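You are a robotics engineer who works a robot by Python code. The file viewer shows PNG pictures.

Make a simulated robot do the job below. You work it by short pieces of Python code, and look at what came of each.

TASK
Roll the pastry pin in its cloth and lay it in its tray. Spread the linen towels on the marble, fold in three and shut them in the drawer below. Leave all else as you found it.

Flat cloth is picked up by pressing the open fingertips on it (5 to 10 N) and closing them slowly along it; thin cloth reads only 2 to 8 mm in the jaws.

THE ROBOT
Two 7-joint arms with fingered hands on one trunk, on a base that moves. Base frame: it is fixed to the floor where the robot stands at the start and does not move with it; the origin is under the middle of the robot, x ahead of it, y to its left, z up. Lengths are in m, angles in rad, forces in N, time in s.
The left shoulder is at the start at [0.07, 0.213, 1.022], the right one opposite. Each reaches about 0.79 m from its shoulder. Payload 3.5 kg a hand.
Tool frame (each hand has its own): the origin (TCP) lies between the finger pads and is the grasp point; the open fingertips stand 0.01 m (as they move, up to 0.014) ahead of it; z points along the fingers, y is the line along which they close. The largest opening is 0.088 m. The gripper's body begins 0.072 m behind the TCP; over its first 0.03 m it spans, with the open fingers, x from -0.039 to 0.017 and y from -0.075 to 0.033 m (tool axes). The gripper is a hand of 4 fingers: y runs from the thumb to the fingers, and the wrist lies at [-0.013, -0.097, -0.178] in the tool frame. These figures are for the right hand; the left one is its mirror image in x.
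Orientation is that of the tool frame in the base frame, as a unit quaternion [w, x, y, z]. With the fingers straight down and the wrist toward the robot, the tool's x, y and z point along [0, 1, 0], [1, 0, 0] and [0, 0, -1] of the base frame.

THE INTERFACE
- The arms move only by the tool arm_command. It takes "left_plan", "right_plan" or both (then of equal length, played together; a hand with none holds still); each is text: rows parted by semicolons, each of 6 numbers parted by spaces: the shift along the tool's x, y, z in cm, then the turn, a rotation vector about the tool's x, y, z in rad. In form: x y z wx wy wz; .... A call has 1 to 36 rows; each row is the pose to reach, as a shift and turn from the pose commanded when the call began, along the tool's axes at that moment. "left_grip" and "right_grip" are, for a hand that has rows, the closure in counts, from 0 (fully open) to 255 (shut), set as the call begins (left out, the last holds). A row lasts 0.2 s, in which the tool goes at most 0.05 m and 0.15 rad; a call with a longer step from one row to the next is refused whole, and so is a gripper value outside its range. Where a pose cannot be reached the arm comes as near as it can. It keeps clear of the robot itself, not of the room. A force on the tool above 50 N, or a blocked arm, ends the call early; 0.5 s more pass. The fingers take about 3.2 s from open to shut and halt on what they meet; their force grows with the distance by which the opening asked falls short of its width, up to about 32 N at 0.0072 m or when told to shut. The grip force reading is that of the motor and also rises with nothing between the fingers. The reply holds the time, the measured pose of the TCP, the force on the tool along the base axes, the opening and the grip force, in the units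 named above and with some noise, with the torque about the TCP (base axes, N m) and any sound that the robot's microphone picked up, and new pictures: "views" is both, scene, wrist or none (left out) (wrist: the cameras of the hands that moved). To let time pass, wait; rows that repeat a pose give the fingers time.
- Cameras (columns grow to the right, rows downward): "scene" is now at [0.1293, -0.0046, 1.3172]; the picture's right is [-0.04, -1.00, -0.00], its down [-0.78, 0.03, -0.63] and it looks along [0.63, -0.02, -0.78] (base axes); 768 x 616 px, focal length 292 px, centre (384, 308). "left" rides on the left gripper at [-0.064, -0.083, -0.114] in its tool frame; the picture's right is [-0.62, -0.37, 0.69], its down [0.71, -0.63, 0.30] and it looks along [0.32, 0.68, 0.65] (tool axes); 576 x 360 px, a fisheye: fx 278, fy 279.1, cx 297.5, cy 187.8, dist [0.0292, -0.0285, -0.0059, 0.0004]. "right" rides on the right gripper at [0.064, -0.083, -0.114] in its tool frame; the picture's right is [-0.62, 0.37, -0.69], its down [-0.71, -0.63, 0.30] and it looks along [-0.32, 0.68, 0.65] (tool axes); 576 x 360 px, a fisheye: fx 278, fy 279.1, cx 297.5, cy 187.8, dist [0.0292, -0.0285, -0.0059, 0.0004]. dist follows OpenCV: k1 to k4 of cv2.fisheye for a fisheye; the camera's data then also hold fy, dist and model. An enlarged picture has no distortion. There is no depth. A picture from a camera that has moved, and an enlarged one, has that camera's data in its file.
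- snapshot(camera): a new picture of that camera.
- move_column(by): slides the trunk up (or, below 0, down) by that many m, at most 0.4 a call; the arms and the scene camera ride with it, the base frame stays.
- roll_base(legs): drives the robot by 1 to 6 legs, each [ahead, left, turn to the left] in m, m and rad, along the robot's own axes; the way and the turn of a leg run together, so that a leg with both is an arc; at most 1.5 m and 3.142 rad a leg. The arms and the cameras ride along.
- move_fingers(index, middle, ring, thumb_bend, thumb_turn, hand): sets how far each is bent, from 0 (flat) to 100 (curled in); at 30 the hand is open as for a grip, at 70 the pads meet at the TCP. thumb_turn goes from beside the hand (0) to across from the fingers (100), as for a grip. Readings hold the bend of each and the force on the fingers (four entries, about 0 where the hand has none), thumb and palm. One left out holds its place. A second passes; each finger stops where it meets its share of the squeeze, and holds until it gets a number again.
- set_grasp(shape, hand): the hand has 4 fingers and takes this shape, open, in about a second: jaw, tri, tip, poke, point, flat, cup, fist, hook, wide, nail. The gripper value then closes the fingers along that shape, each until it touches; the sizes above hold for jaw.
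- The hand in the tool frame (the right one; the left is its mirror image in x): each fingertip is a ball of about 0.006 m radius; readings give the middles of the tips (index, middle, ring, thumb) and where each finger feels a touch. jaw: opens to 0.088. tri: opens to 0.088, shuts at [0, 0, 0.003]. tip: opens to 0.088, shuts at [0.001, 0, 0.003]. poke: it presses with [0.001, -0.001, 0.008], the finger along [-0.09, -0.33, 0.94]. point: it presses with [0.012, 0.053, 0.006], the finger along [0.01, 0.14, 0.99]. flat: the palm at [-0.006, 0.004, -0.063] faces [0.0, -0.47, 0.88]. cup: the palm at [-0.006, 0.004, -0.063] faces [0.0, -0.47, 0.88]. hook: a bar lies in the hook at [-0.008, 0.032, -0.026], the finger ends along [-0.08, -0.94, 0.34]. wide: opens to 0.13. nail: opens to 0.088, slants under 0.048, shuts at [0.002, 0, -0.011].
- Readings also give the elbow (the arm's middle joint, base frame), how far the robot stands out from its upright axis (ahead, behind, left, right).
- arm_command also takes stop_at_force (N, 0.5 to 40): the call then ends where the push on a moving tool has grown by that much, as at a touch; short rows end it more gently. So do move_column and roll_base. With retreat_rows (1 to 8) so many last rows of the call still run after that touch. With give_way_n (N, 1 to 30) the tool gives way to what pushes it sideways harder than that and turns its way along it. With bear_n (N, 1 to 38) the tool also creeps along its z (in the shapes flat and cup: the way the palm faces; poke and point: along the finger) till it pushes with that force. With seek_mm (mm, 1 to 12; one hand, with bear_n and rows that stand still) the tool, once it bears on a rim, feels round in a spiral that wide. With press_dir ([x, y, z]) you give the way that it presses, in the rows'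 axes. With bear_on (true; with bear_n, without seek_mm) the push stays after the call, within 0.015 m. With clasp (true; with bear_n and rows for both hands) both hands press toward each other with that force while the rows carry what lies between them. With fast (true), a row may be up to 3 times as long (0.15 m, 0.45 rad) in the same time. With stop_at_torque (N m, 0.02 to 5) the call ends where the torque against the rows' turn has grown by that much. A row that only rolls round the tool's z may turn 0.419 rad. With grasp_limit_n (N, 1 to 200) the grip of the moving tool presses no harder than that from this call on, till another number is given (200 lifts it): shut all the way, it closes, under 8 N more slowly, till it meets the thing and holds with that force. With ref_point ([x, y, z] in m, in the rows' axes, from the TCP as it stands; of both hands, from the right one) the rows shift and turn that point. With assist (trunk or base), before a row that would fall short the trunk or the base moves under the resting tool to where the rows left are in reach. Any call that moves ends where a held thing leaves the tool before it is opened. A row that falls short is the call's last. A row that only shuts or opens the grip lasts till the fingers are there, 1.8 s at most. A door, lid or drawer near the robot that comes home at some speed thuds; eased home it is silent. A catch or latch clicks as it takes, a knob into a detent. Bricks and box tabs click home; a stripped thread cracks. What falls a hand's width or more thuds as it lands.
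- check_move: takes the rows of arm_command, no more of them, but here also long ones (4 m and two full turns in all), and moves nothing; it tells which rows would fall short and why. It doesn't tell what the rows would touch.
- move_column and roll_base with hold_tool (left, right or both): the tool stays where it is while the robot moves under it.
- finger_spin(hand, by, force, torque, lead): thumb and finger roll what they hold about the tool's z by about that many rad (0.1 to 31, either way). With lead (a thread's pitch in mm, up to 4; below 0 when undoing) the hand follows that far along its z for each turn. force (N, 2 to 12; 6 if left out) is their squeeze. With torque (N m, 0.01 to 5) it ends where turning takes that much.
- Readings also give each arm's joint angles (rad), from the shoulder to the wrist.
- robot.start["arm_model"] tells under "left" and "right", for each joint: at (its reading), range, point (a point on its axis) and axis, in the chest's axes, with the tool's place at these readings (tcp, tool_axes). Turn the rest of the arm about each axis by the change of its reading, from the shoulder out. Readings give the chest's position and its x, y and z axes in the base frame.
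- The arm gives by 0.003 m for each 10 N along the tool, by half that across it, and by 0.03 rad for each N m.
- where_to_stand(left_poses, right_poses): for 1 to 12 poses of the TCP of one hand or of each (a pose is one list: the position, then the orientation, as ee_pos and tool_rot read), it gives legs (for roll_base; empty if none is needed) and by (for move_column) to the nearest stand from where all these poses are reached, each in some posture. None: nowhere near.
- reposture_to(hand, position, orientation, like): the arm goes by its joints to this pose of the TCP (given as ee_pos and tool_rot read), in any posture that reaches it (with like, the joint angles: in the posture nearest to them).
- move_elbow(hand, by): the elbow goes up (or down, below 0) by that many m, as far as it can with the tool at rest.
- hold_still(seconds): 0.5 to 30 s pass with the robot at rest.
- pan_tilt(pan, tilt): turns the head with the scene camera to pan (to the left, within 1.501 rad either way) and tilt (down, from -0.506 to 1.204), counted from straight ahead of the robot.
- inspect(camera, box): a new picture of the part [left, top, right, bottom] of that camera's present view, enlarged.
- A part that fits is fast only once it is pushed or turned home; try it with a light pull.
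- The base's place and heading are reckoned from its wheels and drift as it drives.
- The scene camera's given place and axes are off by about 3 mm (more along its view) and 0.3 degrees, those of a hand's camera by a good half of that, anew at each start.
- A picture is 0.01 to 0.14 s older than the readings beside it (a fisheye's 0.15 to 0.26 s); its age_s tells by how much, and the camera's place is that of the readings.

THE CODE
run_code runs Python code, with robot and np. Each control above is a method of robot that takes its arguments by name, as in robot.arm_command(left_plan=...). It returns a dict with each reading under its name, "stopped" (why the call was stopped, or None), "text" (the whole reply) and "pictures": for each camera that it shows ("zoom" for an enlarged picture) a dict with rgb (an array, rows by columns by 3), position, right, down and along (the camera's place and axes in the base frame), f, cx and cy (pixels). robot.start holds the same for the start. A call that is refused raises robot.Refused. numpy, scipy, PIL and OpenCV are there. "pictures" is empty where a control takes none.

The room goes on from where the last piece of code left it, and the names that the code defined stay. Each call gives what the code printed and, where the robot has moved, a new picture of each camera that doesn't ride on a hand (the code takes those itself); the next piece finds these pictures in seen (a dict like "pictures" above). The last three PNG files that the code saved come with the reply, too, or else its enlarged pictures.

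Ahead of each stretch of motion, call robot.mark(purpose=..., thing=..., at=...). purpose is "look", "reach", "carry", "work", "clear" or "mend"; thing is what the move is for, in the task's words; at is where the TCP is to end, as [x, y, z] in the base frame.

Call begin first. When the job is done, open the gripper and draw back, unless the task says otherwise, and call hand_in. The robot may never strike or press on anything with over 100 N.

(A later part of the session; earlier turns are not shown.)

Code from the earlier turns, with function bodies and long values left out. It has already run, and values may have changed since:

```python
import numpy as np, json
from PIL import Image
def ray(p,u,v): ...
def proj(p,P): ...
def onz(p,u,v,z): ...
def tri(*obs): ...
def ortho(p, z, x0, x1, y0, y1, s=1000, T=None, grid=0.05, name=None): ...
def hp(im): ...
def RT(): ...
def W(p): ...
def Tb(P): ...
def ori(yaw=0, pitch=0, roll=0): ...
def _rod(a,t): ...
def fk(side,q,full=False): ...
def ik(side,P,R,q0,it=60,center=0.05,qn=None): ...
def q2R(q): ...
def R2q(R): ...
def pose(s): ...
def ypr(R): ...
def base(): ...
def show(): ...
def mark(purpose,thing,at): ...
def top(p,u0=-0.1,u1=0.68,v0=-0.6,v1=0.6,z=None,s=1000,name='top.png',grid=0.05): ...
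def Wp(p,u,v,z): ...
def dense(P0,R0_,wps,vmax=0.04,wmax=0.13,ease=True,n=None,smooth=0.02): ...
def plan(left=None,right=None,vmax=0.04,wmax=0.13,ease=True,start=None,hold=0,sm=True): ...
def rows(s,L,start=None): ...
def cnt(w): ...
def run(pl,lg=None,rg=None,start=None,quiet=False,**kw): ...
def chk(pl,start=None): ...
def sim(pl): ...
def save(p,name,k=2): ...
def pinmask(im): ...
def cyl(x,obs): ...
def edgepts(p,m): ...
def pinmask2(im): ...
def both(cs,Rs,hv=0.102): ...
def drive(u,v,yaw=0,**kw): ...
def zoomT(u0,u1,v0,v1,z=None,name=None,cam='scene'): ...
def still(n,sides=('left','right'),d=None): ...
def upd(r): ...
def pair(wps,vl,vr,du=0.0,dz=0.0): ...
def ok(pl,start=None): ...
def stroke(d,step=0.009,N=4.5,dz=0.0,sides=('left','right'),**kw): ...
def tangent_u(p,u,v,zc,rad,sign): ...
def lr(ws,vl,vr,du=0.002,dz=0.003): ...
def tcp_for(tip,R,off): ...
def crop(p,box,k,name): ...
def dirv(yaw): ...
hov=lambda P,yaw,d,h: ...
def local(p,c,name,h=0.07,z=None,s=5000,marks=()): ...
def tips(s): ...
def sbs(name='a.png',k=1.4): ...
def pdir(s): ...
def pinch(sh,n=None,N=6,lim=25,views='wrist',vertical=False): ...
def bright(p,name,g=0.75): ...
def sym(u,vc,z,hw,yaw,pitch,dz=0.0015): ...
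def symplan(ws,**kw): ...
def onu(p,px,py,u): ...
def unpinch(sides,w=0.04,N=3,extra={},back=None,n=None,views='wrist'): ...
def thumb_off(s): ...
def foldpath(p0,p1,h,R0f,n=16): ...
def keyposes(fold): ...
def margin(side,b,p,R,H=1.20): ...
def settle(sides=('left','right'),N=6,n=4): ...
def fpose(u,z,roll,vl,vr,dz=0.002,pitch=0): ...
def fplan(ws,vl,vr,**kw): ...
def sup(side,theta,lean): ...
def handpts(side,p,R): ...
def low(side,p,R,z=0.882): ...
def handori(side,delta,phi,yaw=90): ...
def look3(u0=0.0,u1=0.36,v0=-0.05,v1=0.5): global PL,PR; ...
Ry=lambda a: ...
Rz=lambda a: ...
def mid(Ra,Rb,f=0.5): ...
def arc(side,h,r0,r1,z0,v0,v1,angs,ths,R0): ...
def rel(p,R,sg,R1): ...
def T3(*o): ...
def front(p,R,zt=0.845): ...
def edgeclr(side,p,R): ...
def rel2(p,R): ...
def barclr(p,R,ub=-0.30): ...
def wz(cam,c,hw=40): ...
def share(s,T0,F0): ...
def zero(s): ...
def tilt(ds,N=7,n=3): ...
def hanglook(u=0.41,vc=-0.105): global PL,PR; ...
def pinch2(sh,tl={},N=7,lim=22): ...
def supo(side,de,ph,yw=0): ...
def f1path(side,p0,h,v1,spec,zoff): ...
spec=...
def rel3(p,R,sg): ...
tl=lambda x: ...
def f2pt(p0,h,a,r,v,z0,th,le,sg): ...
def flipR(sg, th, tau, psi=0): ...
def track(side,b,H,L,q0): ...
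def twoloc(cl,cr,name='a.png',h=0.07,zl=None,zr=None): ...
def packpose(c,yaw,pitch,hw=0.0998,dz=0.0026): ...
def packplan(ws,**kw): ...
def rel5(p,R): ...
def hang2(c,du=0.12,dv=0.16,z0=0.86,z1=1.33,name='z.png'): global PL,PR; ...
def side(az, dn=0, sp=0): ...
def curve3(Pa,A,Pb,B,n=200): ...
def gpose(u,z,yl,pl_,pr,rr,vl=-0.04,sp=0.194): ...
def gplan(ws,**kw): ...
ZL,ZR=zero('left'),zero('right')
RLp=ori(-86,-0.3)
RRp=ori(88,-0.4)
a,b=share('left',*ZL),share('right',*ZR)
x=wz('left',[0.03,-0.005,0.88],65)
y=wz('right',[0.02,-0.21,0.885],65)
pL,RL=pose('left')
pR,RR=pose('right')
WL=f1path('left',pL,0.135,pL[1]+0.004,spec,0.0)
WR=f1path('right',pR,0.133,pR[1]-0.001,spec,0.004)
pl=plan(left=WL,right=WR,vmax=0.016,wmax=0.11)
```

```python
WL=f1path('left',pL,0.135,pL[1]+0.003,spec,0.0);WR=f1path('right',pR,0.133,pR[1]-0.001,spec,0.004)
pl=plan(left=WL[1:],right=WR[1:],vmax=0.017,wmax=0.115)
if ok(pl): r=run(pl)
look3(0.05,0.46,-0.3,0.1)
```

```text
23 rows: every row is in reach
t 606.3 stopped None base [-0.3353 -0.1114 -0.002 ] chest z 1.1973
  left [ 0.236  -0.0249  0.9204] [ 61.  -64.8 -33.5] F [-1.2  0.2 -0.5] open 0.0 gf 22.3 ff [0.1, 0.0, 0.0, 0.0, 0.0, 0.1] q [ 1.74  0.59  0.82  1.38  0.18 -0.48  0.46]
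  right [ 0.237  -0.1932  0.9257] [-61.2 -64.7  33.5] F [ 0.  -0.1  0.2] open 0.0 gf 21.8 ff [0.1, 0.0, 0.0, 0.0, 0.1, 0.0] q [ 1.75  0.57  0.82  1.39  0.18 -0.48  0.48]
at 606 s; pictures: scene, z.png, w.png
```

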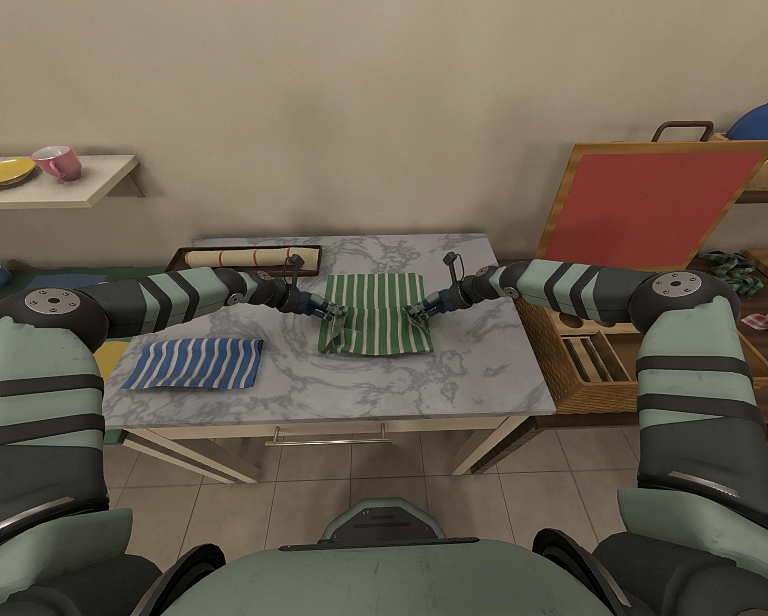

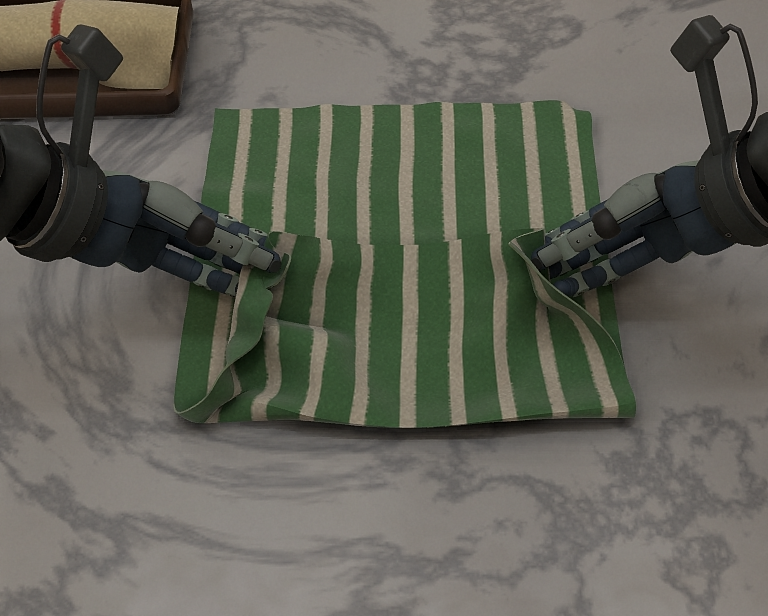

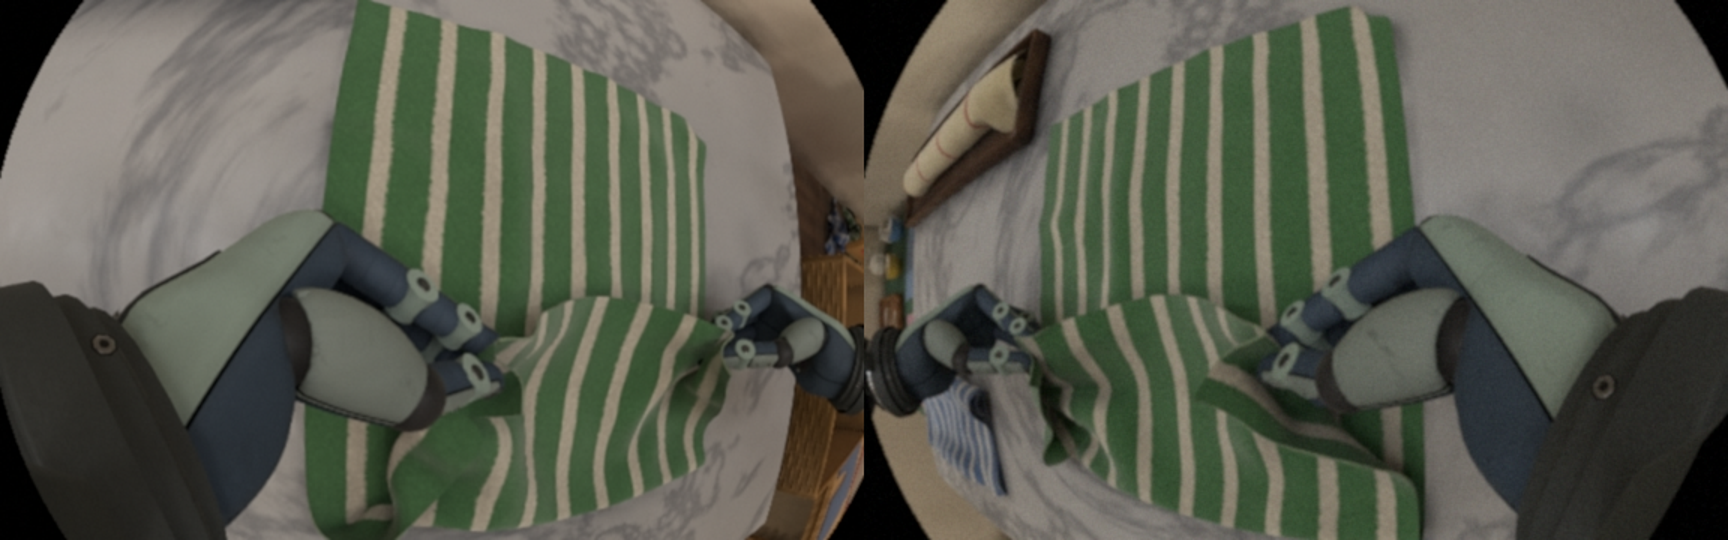

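```python
pL,RL=pose('left');pR,RR=pose('right')
mark('clear','green linen towel',pR+[0.012,-0.064,0.022])
pl={'left':rel3(pL,RL,1),'right':rel3(pR,RR,-1)}
if ok(pl): r=run(pl,lg=0.03,rg=0.03)
look3(0.05,0.46,-0.3,0.1)
q=zoomT(0.1,0.46,-0.3,0.1)
im=top(q,0.1,0.46,-0.3,0.1,z=0.882,s=2000,name='c.png',grid=0.02)
```

```text
9 rows: every row is in reach
t 608.5 stopped None base [-0.3353 -0.1114 -0.002 ] chest z 1.1973
  left [0.248  0.0384 0.9427] [ 61.  -64.8 -33.5] F [-1.1  0.1 -0.7] open 0.0315 gf 0.1 ff [0.1, 0.1, 0.0, 0.1, 0.0, 0.1] q [ 1.8   0.67  0.76  1.3   0.19 -0.65  0.4 ]
  right [ 0.2488 -0.2583  0.9473] [-61.3 -64.8  33.3] F [-0.3 -0.1  0. ] open 0.0309 gf 0.1 ff [0.0, 0.0, 0.0, 0.0, 0.0, 0.0] q [ 1.81  0.66  0.76  1.31  0.19 -0.64  0.42]
at 608 s; pictures: scene, z.png, w.png, c.png
```

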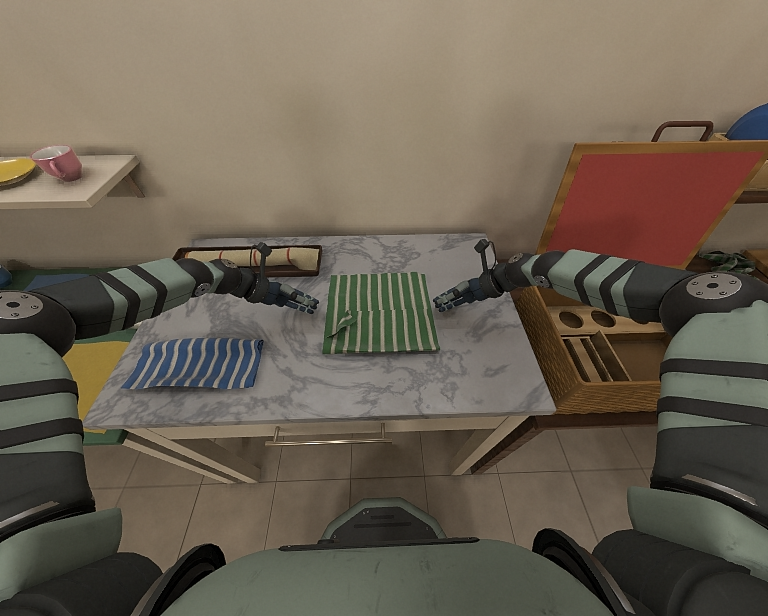

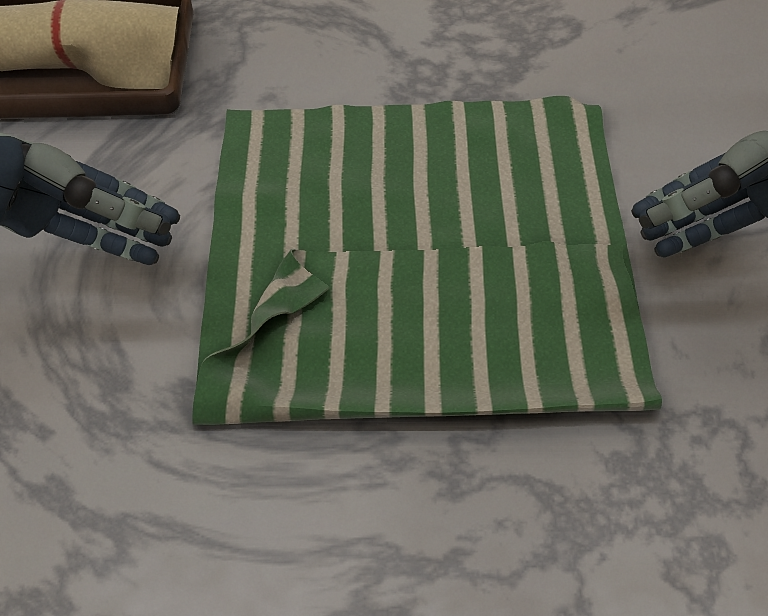

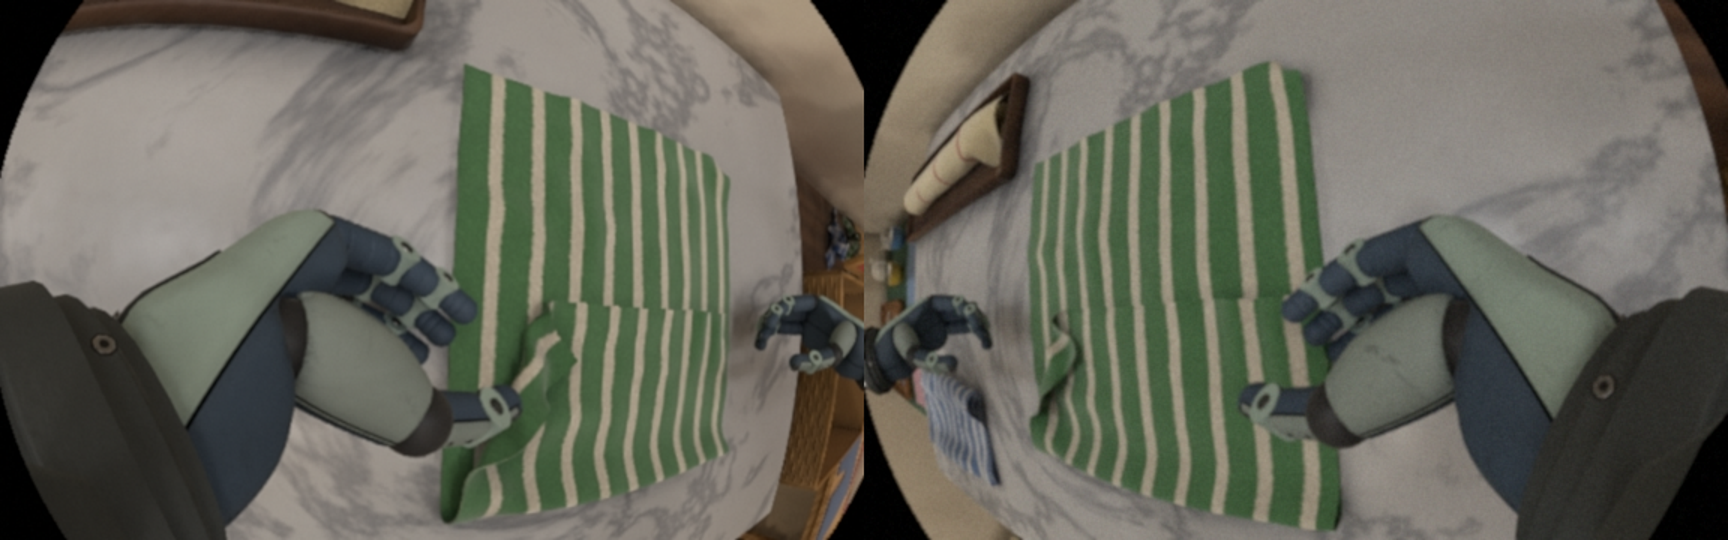

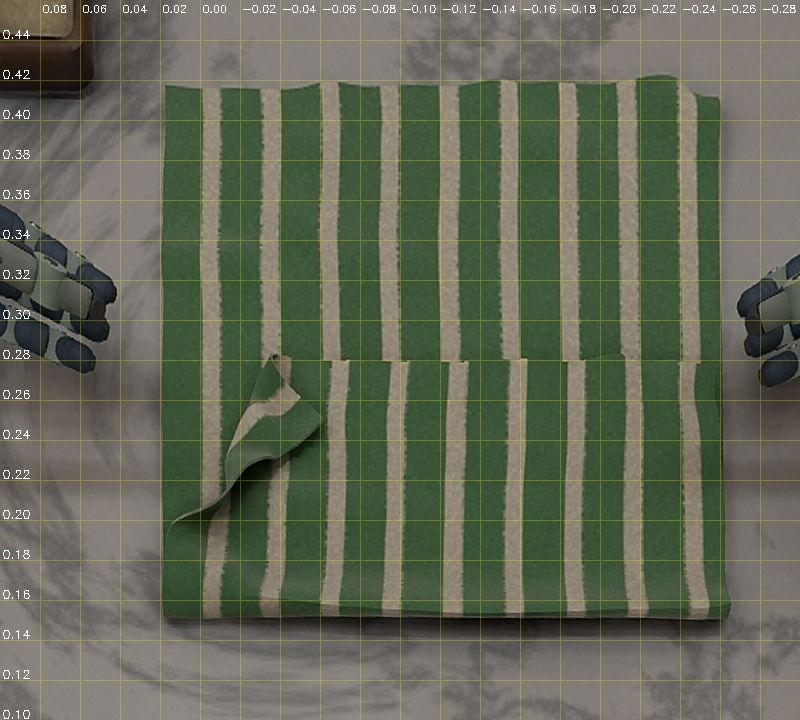

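```python
A1=zoomT(0.17,0.29,-0.08,0.03,name='z.png');A2=wz('left',[0.235,-0.025,0.89],50);Image.fromarray(A2['rgb']).save('a.png')
A3=wz('right',[0.235,-0.025,0.89],30);Image.fromarray(A3['rgb']).save('b.png')
```

```text
at 608 s; pictures: z.png, a.png, b.png
```

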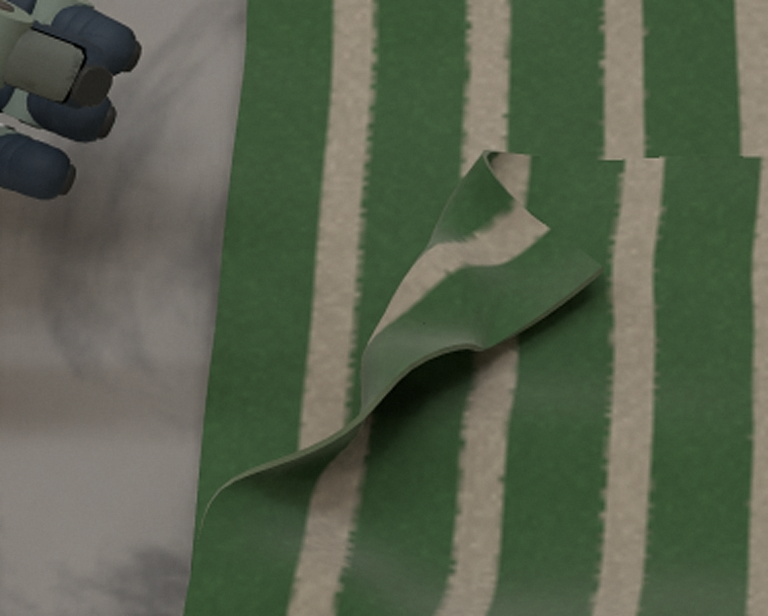

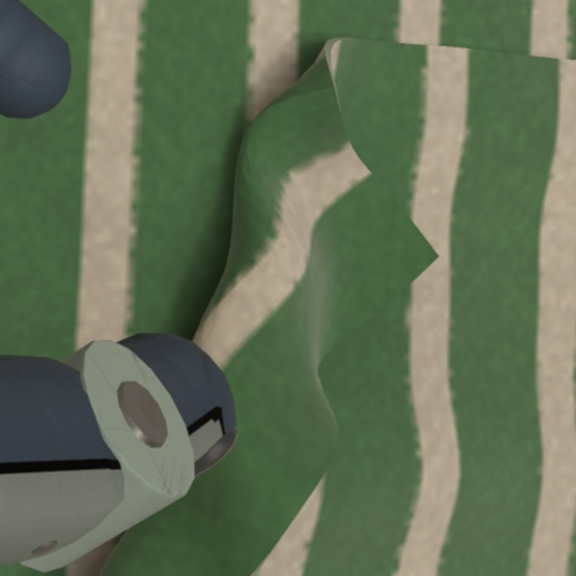

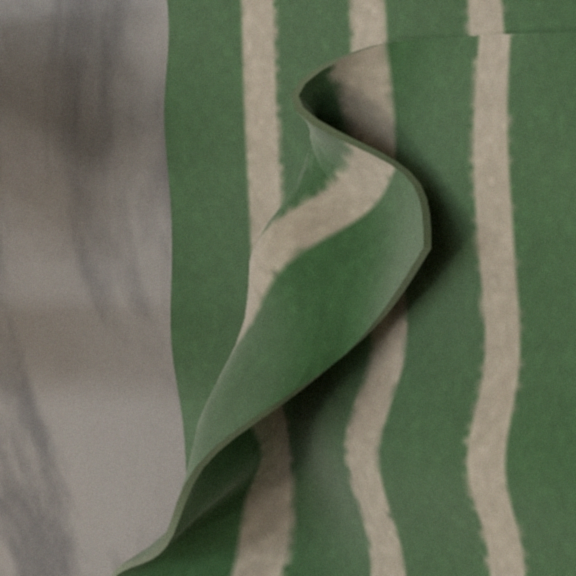

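```python
print('tip',T3((A1,602,270),(A2,438,257),(A3,428,250)))
print('stripe end',T3((A1,550,229),(A2,371,173),(A3,393,168)))
print('fold end',T3((A1,485,152),(A2,330,40),(A3,299,95)))
print('flap edge',T3((A1,665,157),(A2,468,49),(A3,511,33)))
for o in curve3(A3,[(400,295),(360,342),(300,392),(240,432),(195,472),(165,540)],A1,[(602,270),(540,312),(480,348),(440,352),(400,380),(360,422),(290,458),(225,487),(203,525)],120): print(o)
```

```text
tip (array([ 0.239 , -0.0593,  0.8937]), [0.004, 0.0038, 0.0015])
stripe end (array([ 0.2523, -0.0477,  0.8909]), [0.0042, 0.004, 0.0017])
fold end (array([ 0.2693, -0.034 ,  0.897 ]), [0.004, 0.0041, 0.0038])
flap edge (array([ 0.2739, -0.0711,  0.8861]), [0.0045, 0.0045, 0.0019])
[(array([ 0.2328, -0.0594,  0.9006]), 0.0, array([582., 284.])), (array([ 0.2294, -0.0358,  0.884 ]), 0.0003, array([474., 349.])), (array([ 0.2265, -0.0146,  0.8693]), 0.0001, array([378., 403.])), (array([0.2231, 0.0101, 0.8519]), 0.0001, array([271., 467.])), (array([0.2216, 0.0215, 0.8441]), 0.0004, array([221., 493.]))]
[(array([ 0.2255, -0.0529,  0.9029]), 0.0, array([548., 307.])), (array([ 0.2231, -0.0378,  0.8927]), 0.0, array([478., 348.])), (array([ 0.2192, -0.0142,  0.8768]), 0.0, array([370., 412.])), (array([0.2167, 0.0014, 0.8663]), 0.0, array([300., 453.])), (array([0.2137, 0.0203, 0.8537]), 0.0002, array([217., 500.]))]
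[(array([ 0.2166, -0.0357,  0.9015]), 0.0001, array([462., 350.])), (array([ 0.2138, -0.0203,  0.8917]), 0.0001, array([390., 391.])), (array([0.2073, 0.0148, 0.8692]), 0.0, array([230., 485.])), (array([0.2072, 0.0156, 0.8688]), 0.0001, array([226., 487.]))]
[(array([ 0.2114, -0.0317,  0.9083]), 0.0008, array([438., 354.]))]
[(array([ 0.2068, -0.0326,  0.9154]), 0.0015, array([438., 354.]))]
[(array([ 0.2059, -0.0642,  0.9384]), 0.0, array([588., 279.])), (array([ 0.2   , -0.0404,  0.9249]), 0.0, array([470., 349.])), (array([ 0.1957, -0.0225,  0.9148]), 0.0002, array([381., 400.])), (array([0.1898, 0.0012, 0.9013]), 0.0001, array([267., 468.])), (array([0.1876, 0.0106, 0.8961]), 0.0002, array([221., 493.]))]
at 608 s; pictures: none, as the robot has not moved
```

```python
pL,RL=pose('left');pR,RR=pose('right')
RLs=ori(-97,-15);RRp=ori(84,-0.2)
pl=plan(left=[([0.20,0.02,0.975],mid(RL,RLs,0.5)),([0.112,-0.045,0.945],RLs)],right=[([0.27,-0.245,0.962],mid(RR,RRp,0.5)),([0.293,-0.215,0.93],RRp)],vmax=0.02,wmax=0.14)
sim(pl);print(min(low('left',p,R)[1] for p,R in pl['left']),min(low('right',p,R)[1] for p,R in pl['right']))
if ok(pl):
    mark('mend','green linen towel',[0.217,-0.045,0.902])
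    r=run(pl,lg=0.05,rg=0.031,quiet=True);drive(-0.23,-0.115,0);show()
    PL=robot.snapshot(camera='left')['pictures']['left'];PR=robot.snapshot(camera='right')['pictures']['right']
    twoloc((0.235,-0.03),(0.39,-0.22),zl=0.888,zr=0.882,h=0.07);print(tips('left'),tips('right'))
```

```text
left maxerr 0.0 minmargin 0.5 q end [ 2.27  0.11  0.41  1.81 -0.   -0.49 -1.5 ] elbow [-0.0194  0.1221  1.3656]
right maxerr 0.0 minmargin 0.56 q end [ 1.71  0.15  0.34  0.69 -0.52 -0.96 -1.13] elbow [ 0.0305 -0.36    1.2102]
0.034 0.038
20 rows: every row is in reach
t 615.3 stopped None base [-0.2265 -0.116   0.002 ] chest z 1.1974
  left [ 0.2184 -0.048   0.9443] [-96.8 -14.9  -0.2] F [-0.4  0.5 -0.6] open 0.0486 gf 0.1 ff [0.0, 0.0, 0.0, 0.0, 0.0, 0.0] q [ 2.32 -0.01  0.26  1.82 -0.23 -0.48 -1.4 ]
  right [ 0.4007 -0.2167  0.9295] [84.1  0.2  0.2] F [ 0.1 -0.5  0. ] open 0.0309 gf 0.0 ff [0.0, 0.1, 0.0, 0.0, 0.1, 0.0] q [ 1.71  0.14  0.29  0.68 -0.61 -0.95 -1.06]
[[ 0.2096 -0.0766  0.9339]
 [ 0.2241 -0.0778  0.9341]
 [ 0.2379 -0.081   0.9362]
 [ 0.2213 -0.0183  0.9499]] [[ 0.3981 -0.1952  0.9269]
 [ 0.4129 -0.197   0.9273]
 [ 0.4263 -0.1964  0.9292]
 [ 0.3985 -0.2388  0.9265]]
at 615 s; pictures: scene, a.png
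```

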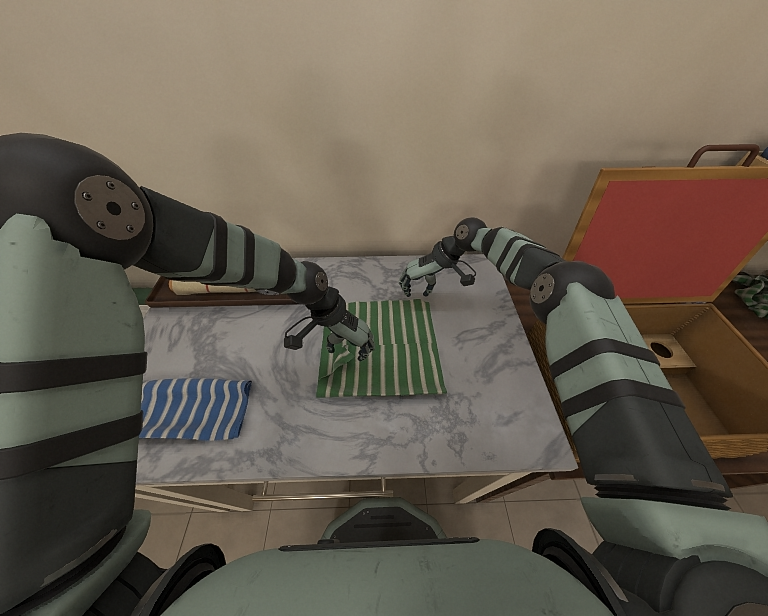

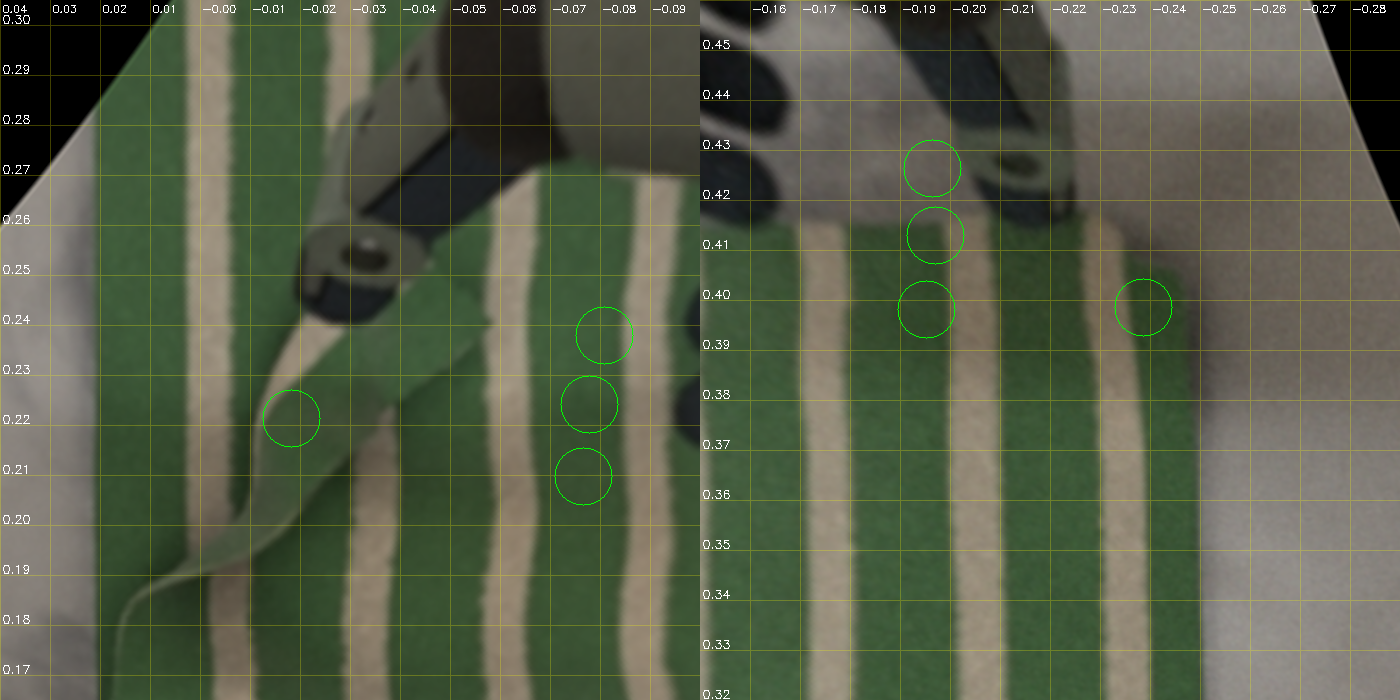

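```python
RLs=ori(-99,-20)
pl=plan(left=[([0.217,-0.040,0.925],RLs),([0.217,-0.040,0.9075],RLs)],vmax=0.008)
run(pl,lg=0.07,quiet=True);print(tips('left'))
dz=0.8905-tips('left')[:2,2].mean();z=pose('left')[0][2]+dz
pl=plan(left=[([0.221,-0.02,z],RLs),([0.232,0.008,z],RLs),([0.245,0.036,z+0.0005],RLs),([0.256,0.06,z+0.003],RLs),([0.266,0.068,z+0.03],RLs)],vmax=0.012)
if ok(pl): run(pl)
look3(0.1,0.46,-0.3,0.1)
```

```text
[[ 0.2048 -0.0753  0.8918]
 [ 0.2193 -0.0778  0.892 ]
 [ 0.2329 -0.0821  0.8936]
 [ 0.2226  0.0001  0.9202]]
13 rows: every row is in reach
t 620.6 stopped None base [-0.2265 -0.1161  0.002 ] chest z 1.1976
  left [0.2662 0.069  0.9369] [-99.1 -19.9   0.1] F [-0.4  0.5 -0.3] open 0.0687 gf 0.1 ff [0.0, 0.0, 0.0, 0.1, 0.0, 0.1] q [ 2.25  0.09  0.02  1.64 -0.28 -0.65 -1.62]
  right [ 0.3995 -0.2163  0.9309] [84.1  0.2  0. ] F [-0.2 -0.3  0.5] open 0.0309 gf 0.0 ff [0.1, 0.0, 0.1, 0.0, 0.0, 0.1] q [ 1.71  0.14  0.29  0.68 -0.61 -0.94 -1.06]
at 621 s; pictures: scene, z.png, w.png
```

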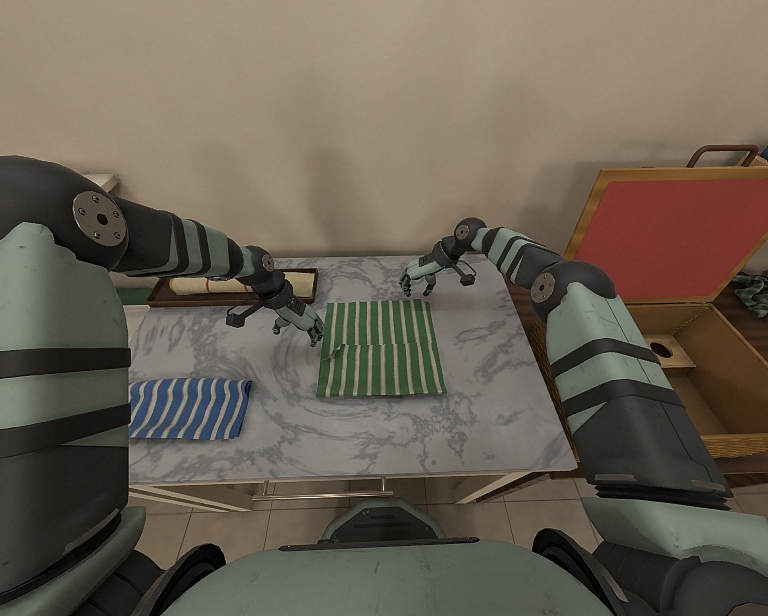

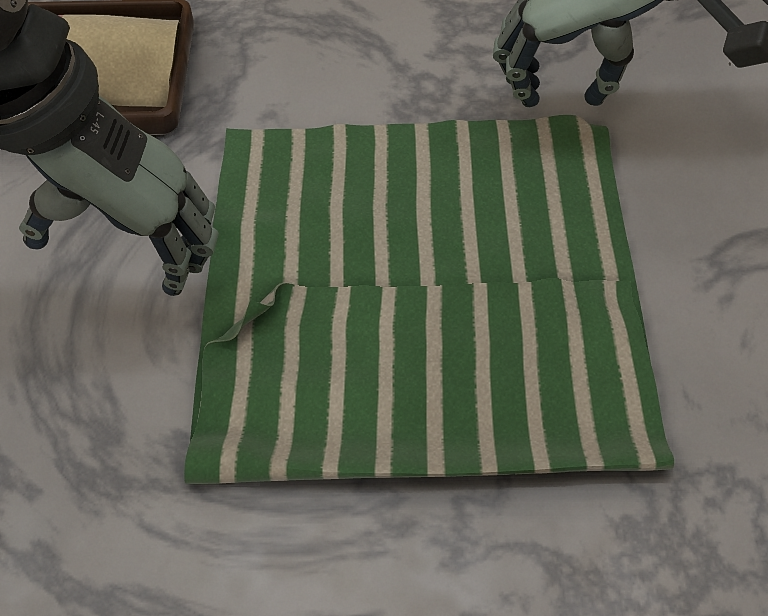

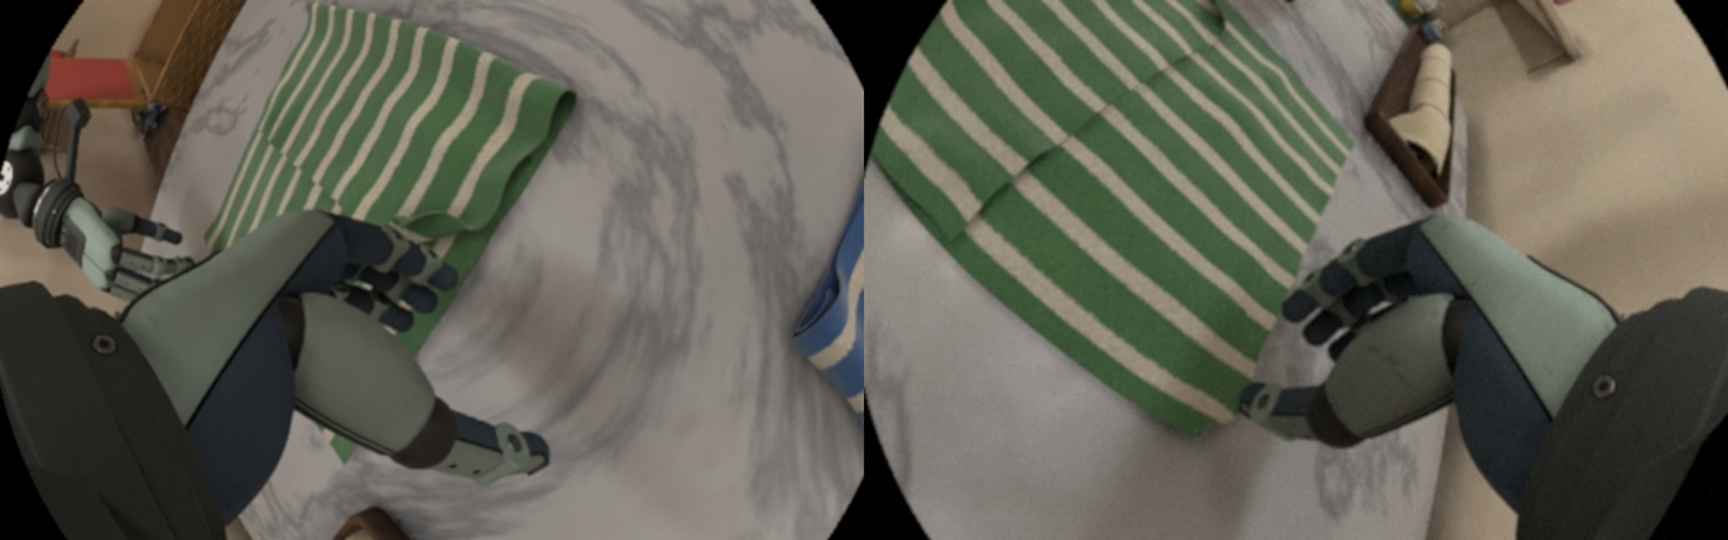

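```python
A1=zoomT(0.19,0.30,-0.07,0.04,name='z.png');A2=wz('left',[0.24,-0.005,0.895],50);Image.fromarray(A2['rgb']).save('a.png')
A3=wz('right',[0.245,-0.01,0.895],30);Image.fromarray(A3['rgb']).save('b.png')
```

```text
at 621 s; pictures: z.png, a.png, b.png
```

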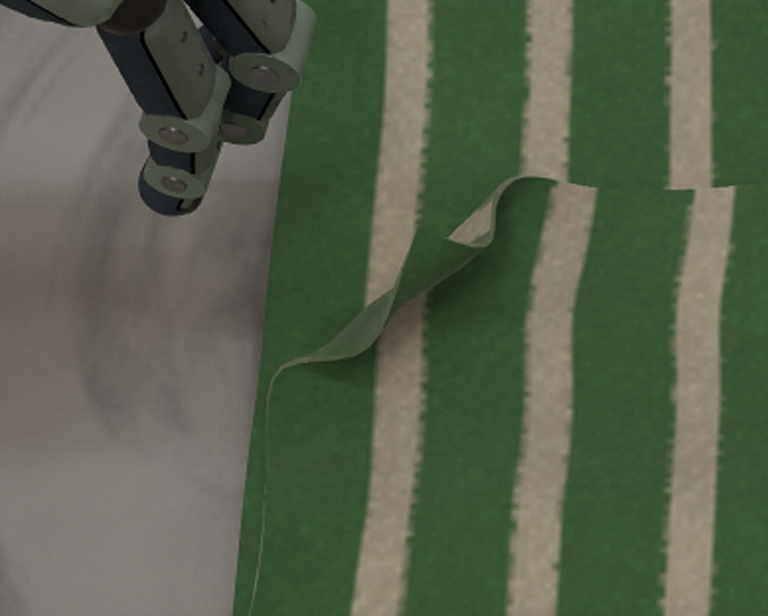

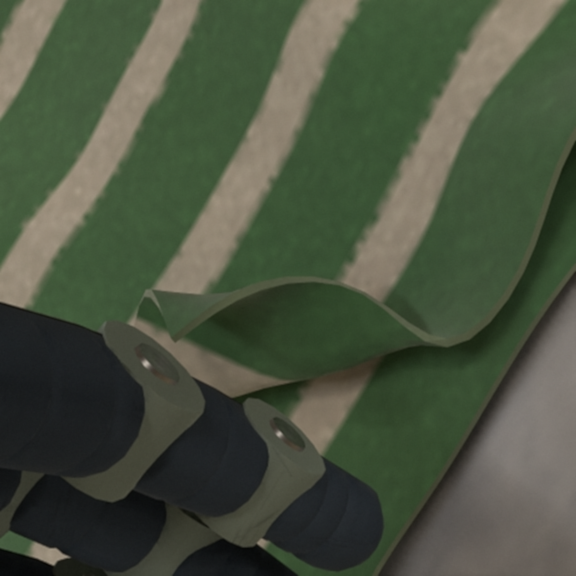

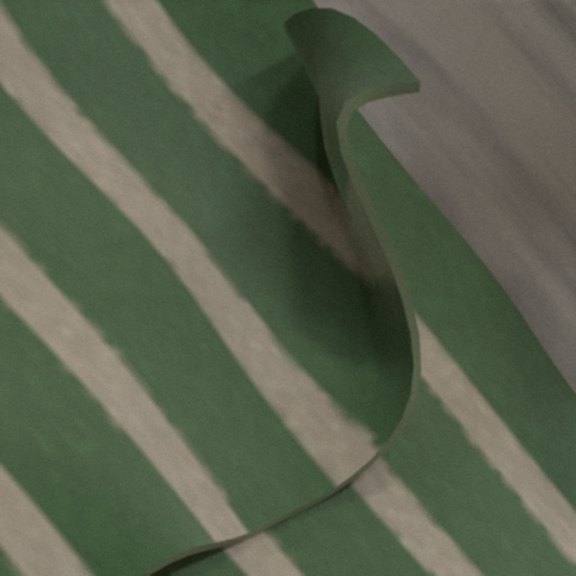

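```python
RL2=ori(-124,-20);z=0.9058
pl=plan(left=[([0.252,0.03,0.945],ori(-112,-20)),([0.241,0.001,0.932],RL2),([0.241,0.001,z+0.002],RL2),([0.252,0.014,z],RL2),([0.275,0.04,z-0.0007],RL2),([0.298,0.066,z-0.0005],RL2),([0.312,0.076,z+0.012],RL2),([0.32,0.07,z+0.035],ori(-116,-16))],vmax=0.014)
if ok(pl):
    sim(pl);mark('mend','green linen towel',[0.298,0.066,z]);run(pl)
look3(0.1,0.46,-0.3,0.1)
```

```text
19 rows: every row is in reach
left maxerr 0.0 minmargin 0.41 q end [ 2.06  0.14  0.1   1.24 -0.29 -0.99 -1.85] elbow [0.1148 0.1357 1.3093]
t 624.9 stopped None base [-0.2265 -0.1161  0.002 ] chest z 1.1976
  left [0.32   0.07   0.9406] [-115.6  -16.1   -0.1] F [-0.4  0.3 -0.3] open 0.0687 gf 0.0 ff [0.0, 0.1, 0.0, 0.0, 0.0, 0.0] q [ 2.07  0.12  0.05  1.25 -0.38 -0.97 -1.79]
  right [ 0.3996 -0.2165  0.9308] [84.1  0.2  0. ] F [-0.3 -0.5  0.2] open 0.0309 gf 0.0 ff [0.0, 0.0, 0.0, 0.0, 0.0, 0.0] q [ 1.71  0.14  0.29  0.68 -0.61 -0.94 -1.06]
at 625 s; pictures: scene, z.png, w.png
```

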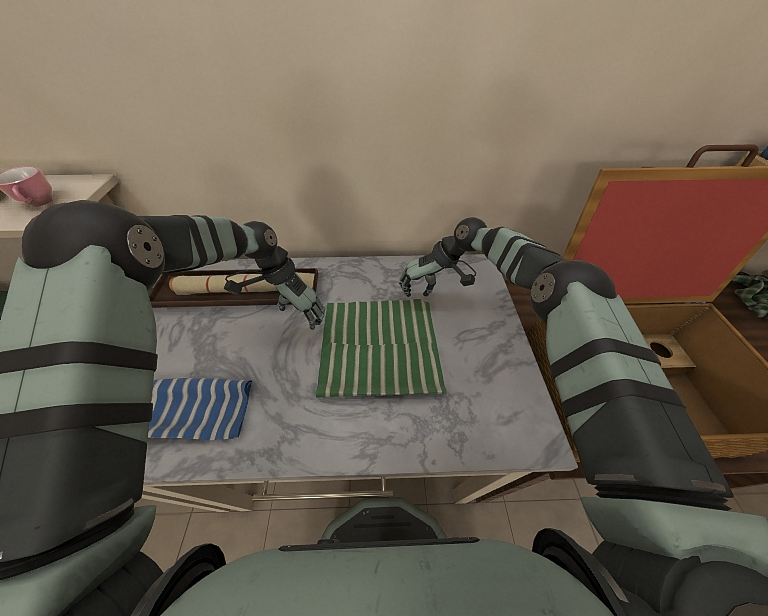

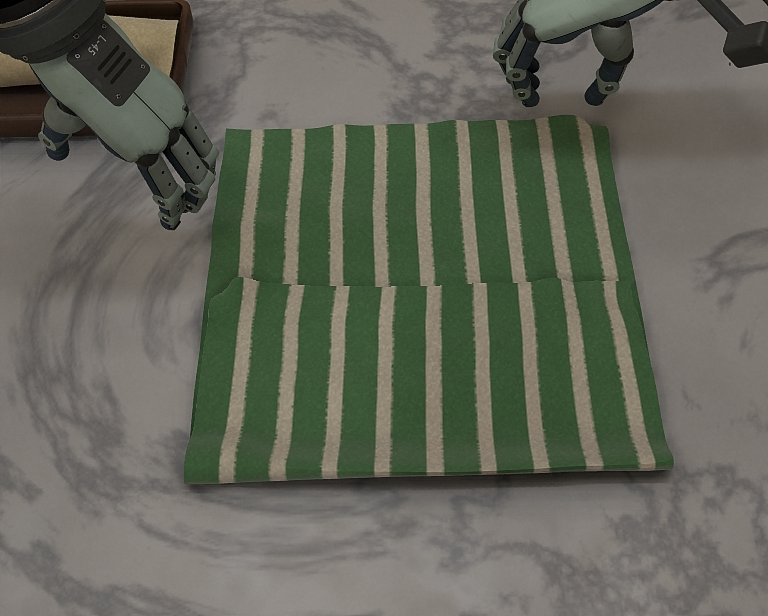

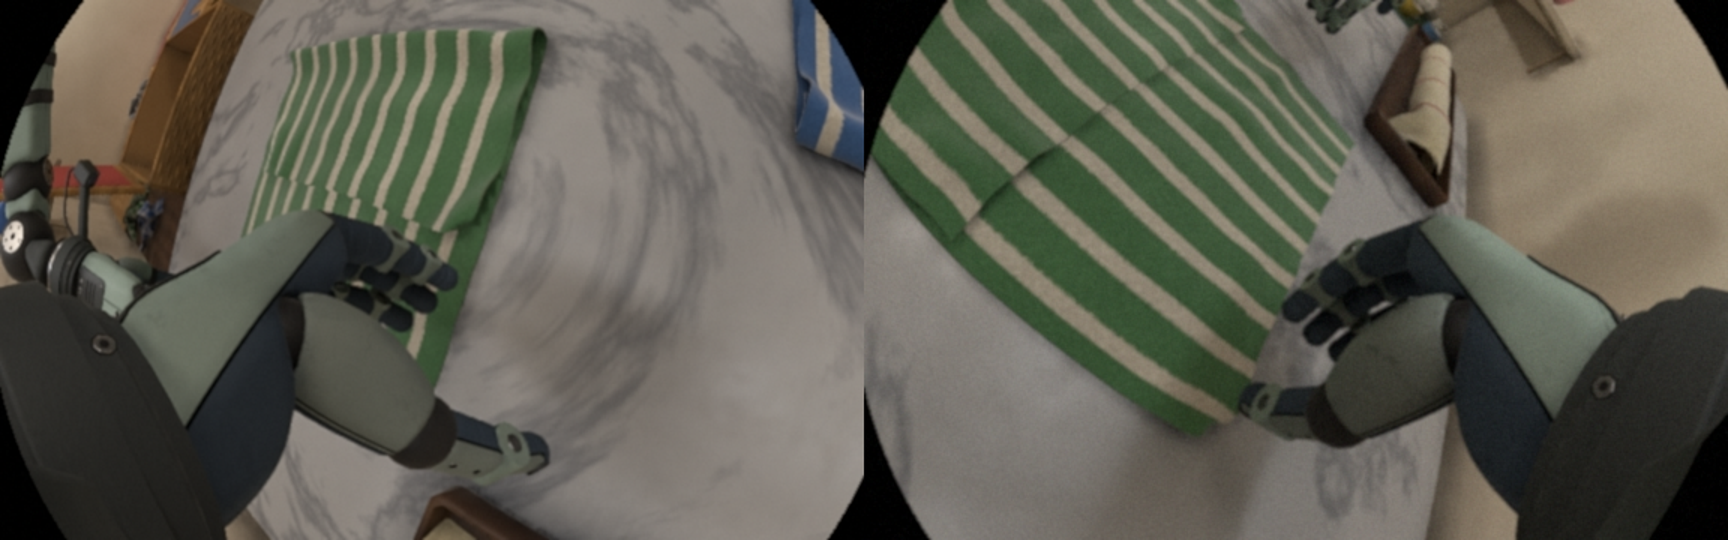

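```python
for bu in(-0.38,-0.41,-0.44):
  for le in(0,12,24):
    q=np.array([1.8,0.2,0.3,1.0,-0.6,-0.7,-1.3]);best=None
    for th in range(20,110,4):
        R=Ry(-th)@ori(85,le);p=np.array([0.205,-0.195,0.955])
        q1,e,m,el=ik('right',p-[bu+0.005,-0.116,1.198],R,q,it=25)
        if e>0.002 or m<0.08: 
            if best: break
            q=q1;continue
        q=q1;best=(th,round(m,2),q.round(2),low('right',p,R)[:2])
    print(bu,le,best)
RLp=ori(-84,-0.3)
pl=plan(left=[([0.355,0.02,0.95],ori(-100,-8)),([0.395,-0.012,0.926],RLp)],vmax=0.02)
if ok(pl):
    mark('reach','green linen towel',[0.395,-0.012,0.888]);run(pl,lg=0.031)
    PL=robot.snapshot(camera='left')['pictures']['left'];PR=robot.snapshot(camera='right')['pictures']['right']
    twoloc((0.39,-0.01),(0.39,-0.22),zl=0.878,zr=0.882,h=0.05);print(tips('left'),tips('right'))
```

```text
-0.38 0 (80, np.float64(0.12), array([ 1.74,  0.21,  0.09,  1.73, -1.32,  0.73, -2.88]), ('cam', 0.005))
-0.38 12 (80, np.float64(0.14), array([ 1.68,  0.35,  0.18,  1.62, -1.28,  0.37, -2.86]), ('cam', -0.0))
-0.38 24 (88, np.float64(0.08), array([ 1.51,  0.46,  0.35,  1.36, -1.31, -0.01, -2.92]), ('cam', -0.017))
-0.41 0 (88, np.float64(0.08), array([ 1.62,  0.18,  0.1 ,  1.5 , -1.38,  0.74, -2.91]), ('cam', -0.012))
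-0.41 12 (88, np.float64(0.13), array([ 1.57,  0.32,  0.22,  1.38, -1.33,  0.36, -2.88]), ('cam', -0.015))
-0.41 24 (96, np.float64(0.12), array([ 1.37,  0.41,  0.44,  1.07, -1.35, -0.06, -2.89]), ('cam', -0.026))
-0.44 0 (88, np.float64(0.12), array([ 1.64,  0.02, -0.11,  1.34, -1.34,  0.89, -2.6 ]), ('cam', -0.012))
-0.44 12 (96, np.float64(0.09), array([ 1.43,  0.26,  0.22,  1.06, -1.38,  0.37, -2.82]), ('cam', -0.027))
-0.44 24 (100, np.float64(0.09), array([ 1.22,  0.33,  0.53,  0.68, -1.37, -0.11, -2.73]), ('cam', -0.03))
8 rows: every row is in reach
t 627.0 stopped None base [-0.2265 -0.1161  0.002 ] chest z 1.1975
  left [ 0.3954 -0.0123  0.9262] [-84.2  -0.2   0.2] F [-0.5  0.5  0. ] open 0.0306 gf 0.1 ff [0.1, 0.0, 0.0, 0.1, 0.1, 0.1] q [ 1.76  0.2   0.46  0.84 -0.26 -0.93 -1.37]
  right [ 0.3996 -0.2164  0.9308] [84.1  0.2  0. ] F [-0.1 -0.2  0.3] open 0.0309 gf 0.0 ff [0.0, 0.1, 0.0, 0.1, 0.0, 0.0] q [ 1.71  0.14  0.29  0.69 -0.61 -0.94 -1.06]
[[ 0.3935 -0.0339  0.9227]
 [ 0.4061 -0.0318  0.9234]
 [ 0.421  -0.0316  0.9247]
 [ 0.3935  0.0097  0.9242]] [[ 0.397  -0.1949  0.9282]
 [ 0.4118 -0.1967  0.9287]
 [ 0.4251 -0.1961  0.9306]
 [ 0.3973 -0.2385  0.9278]]
at 627 s; pictures: scene, a.png
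```

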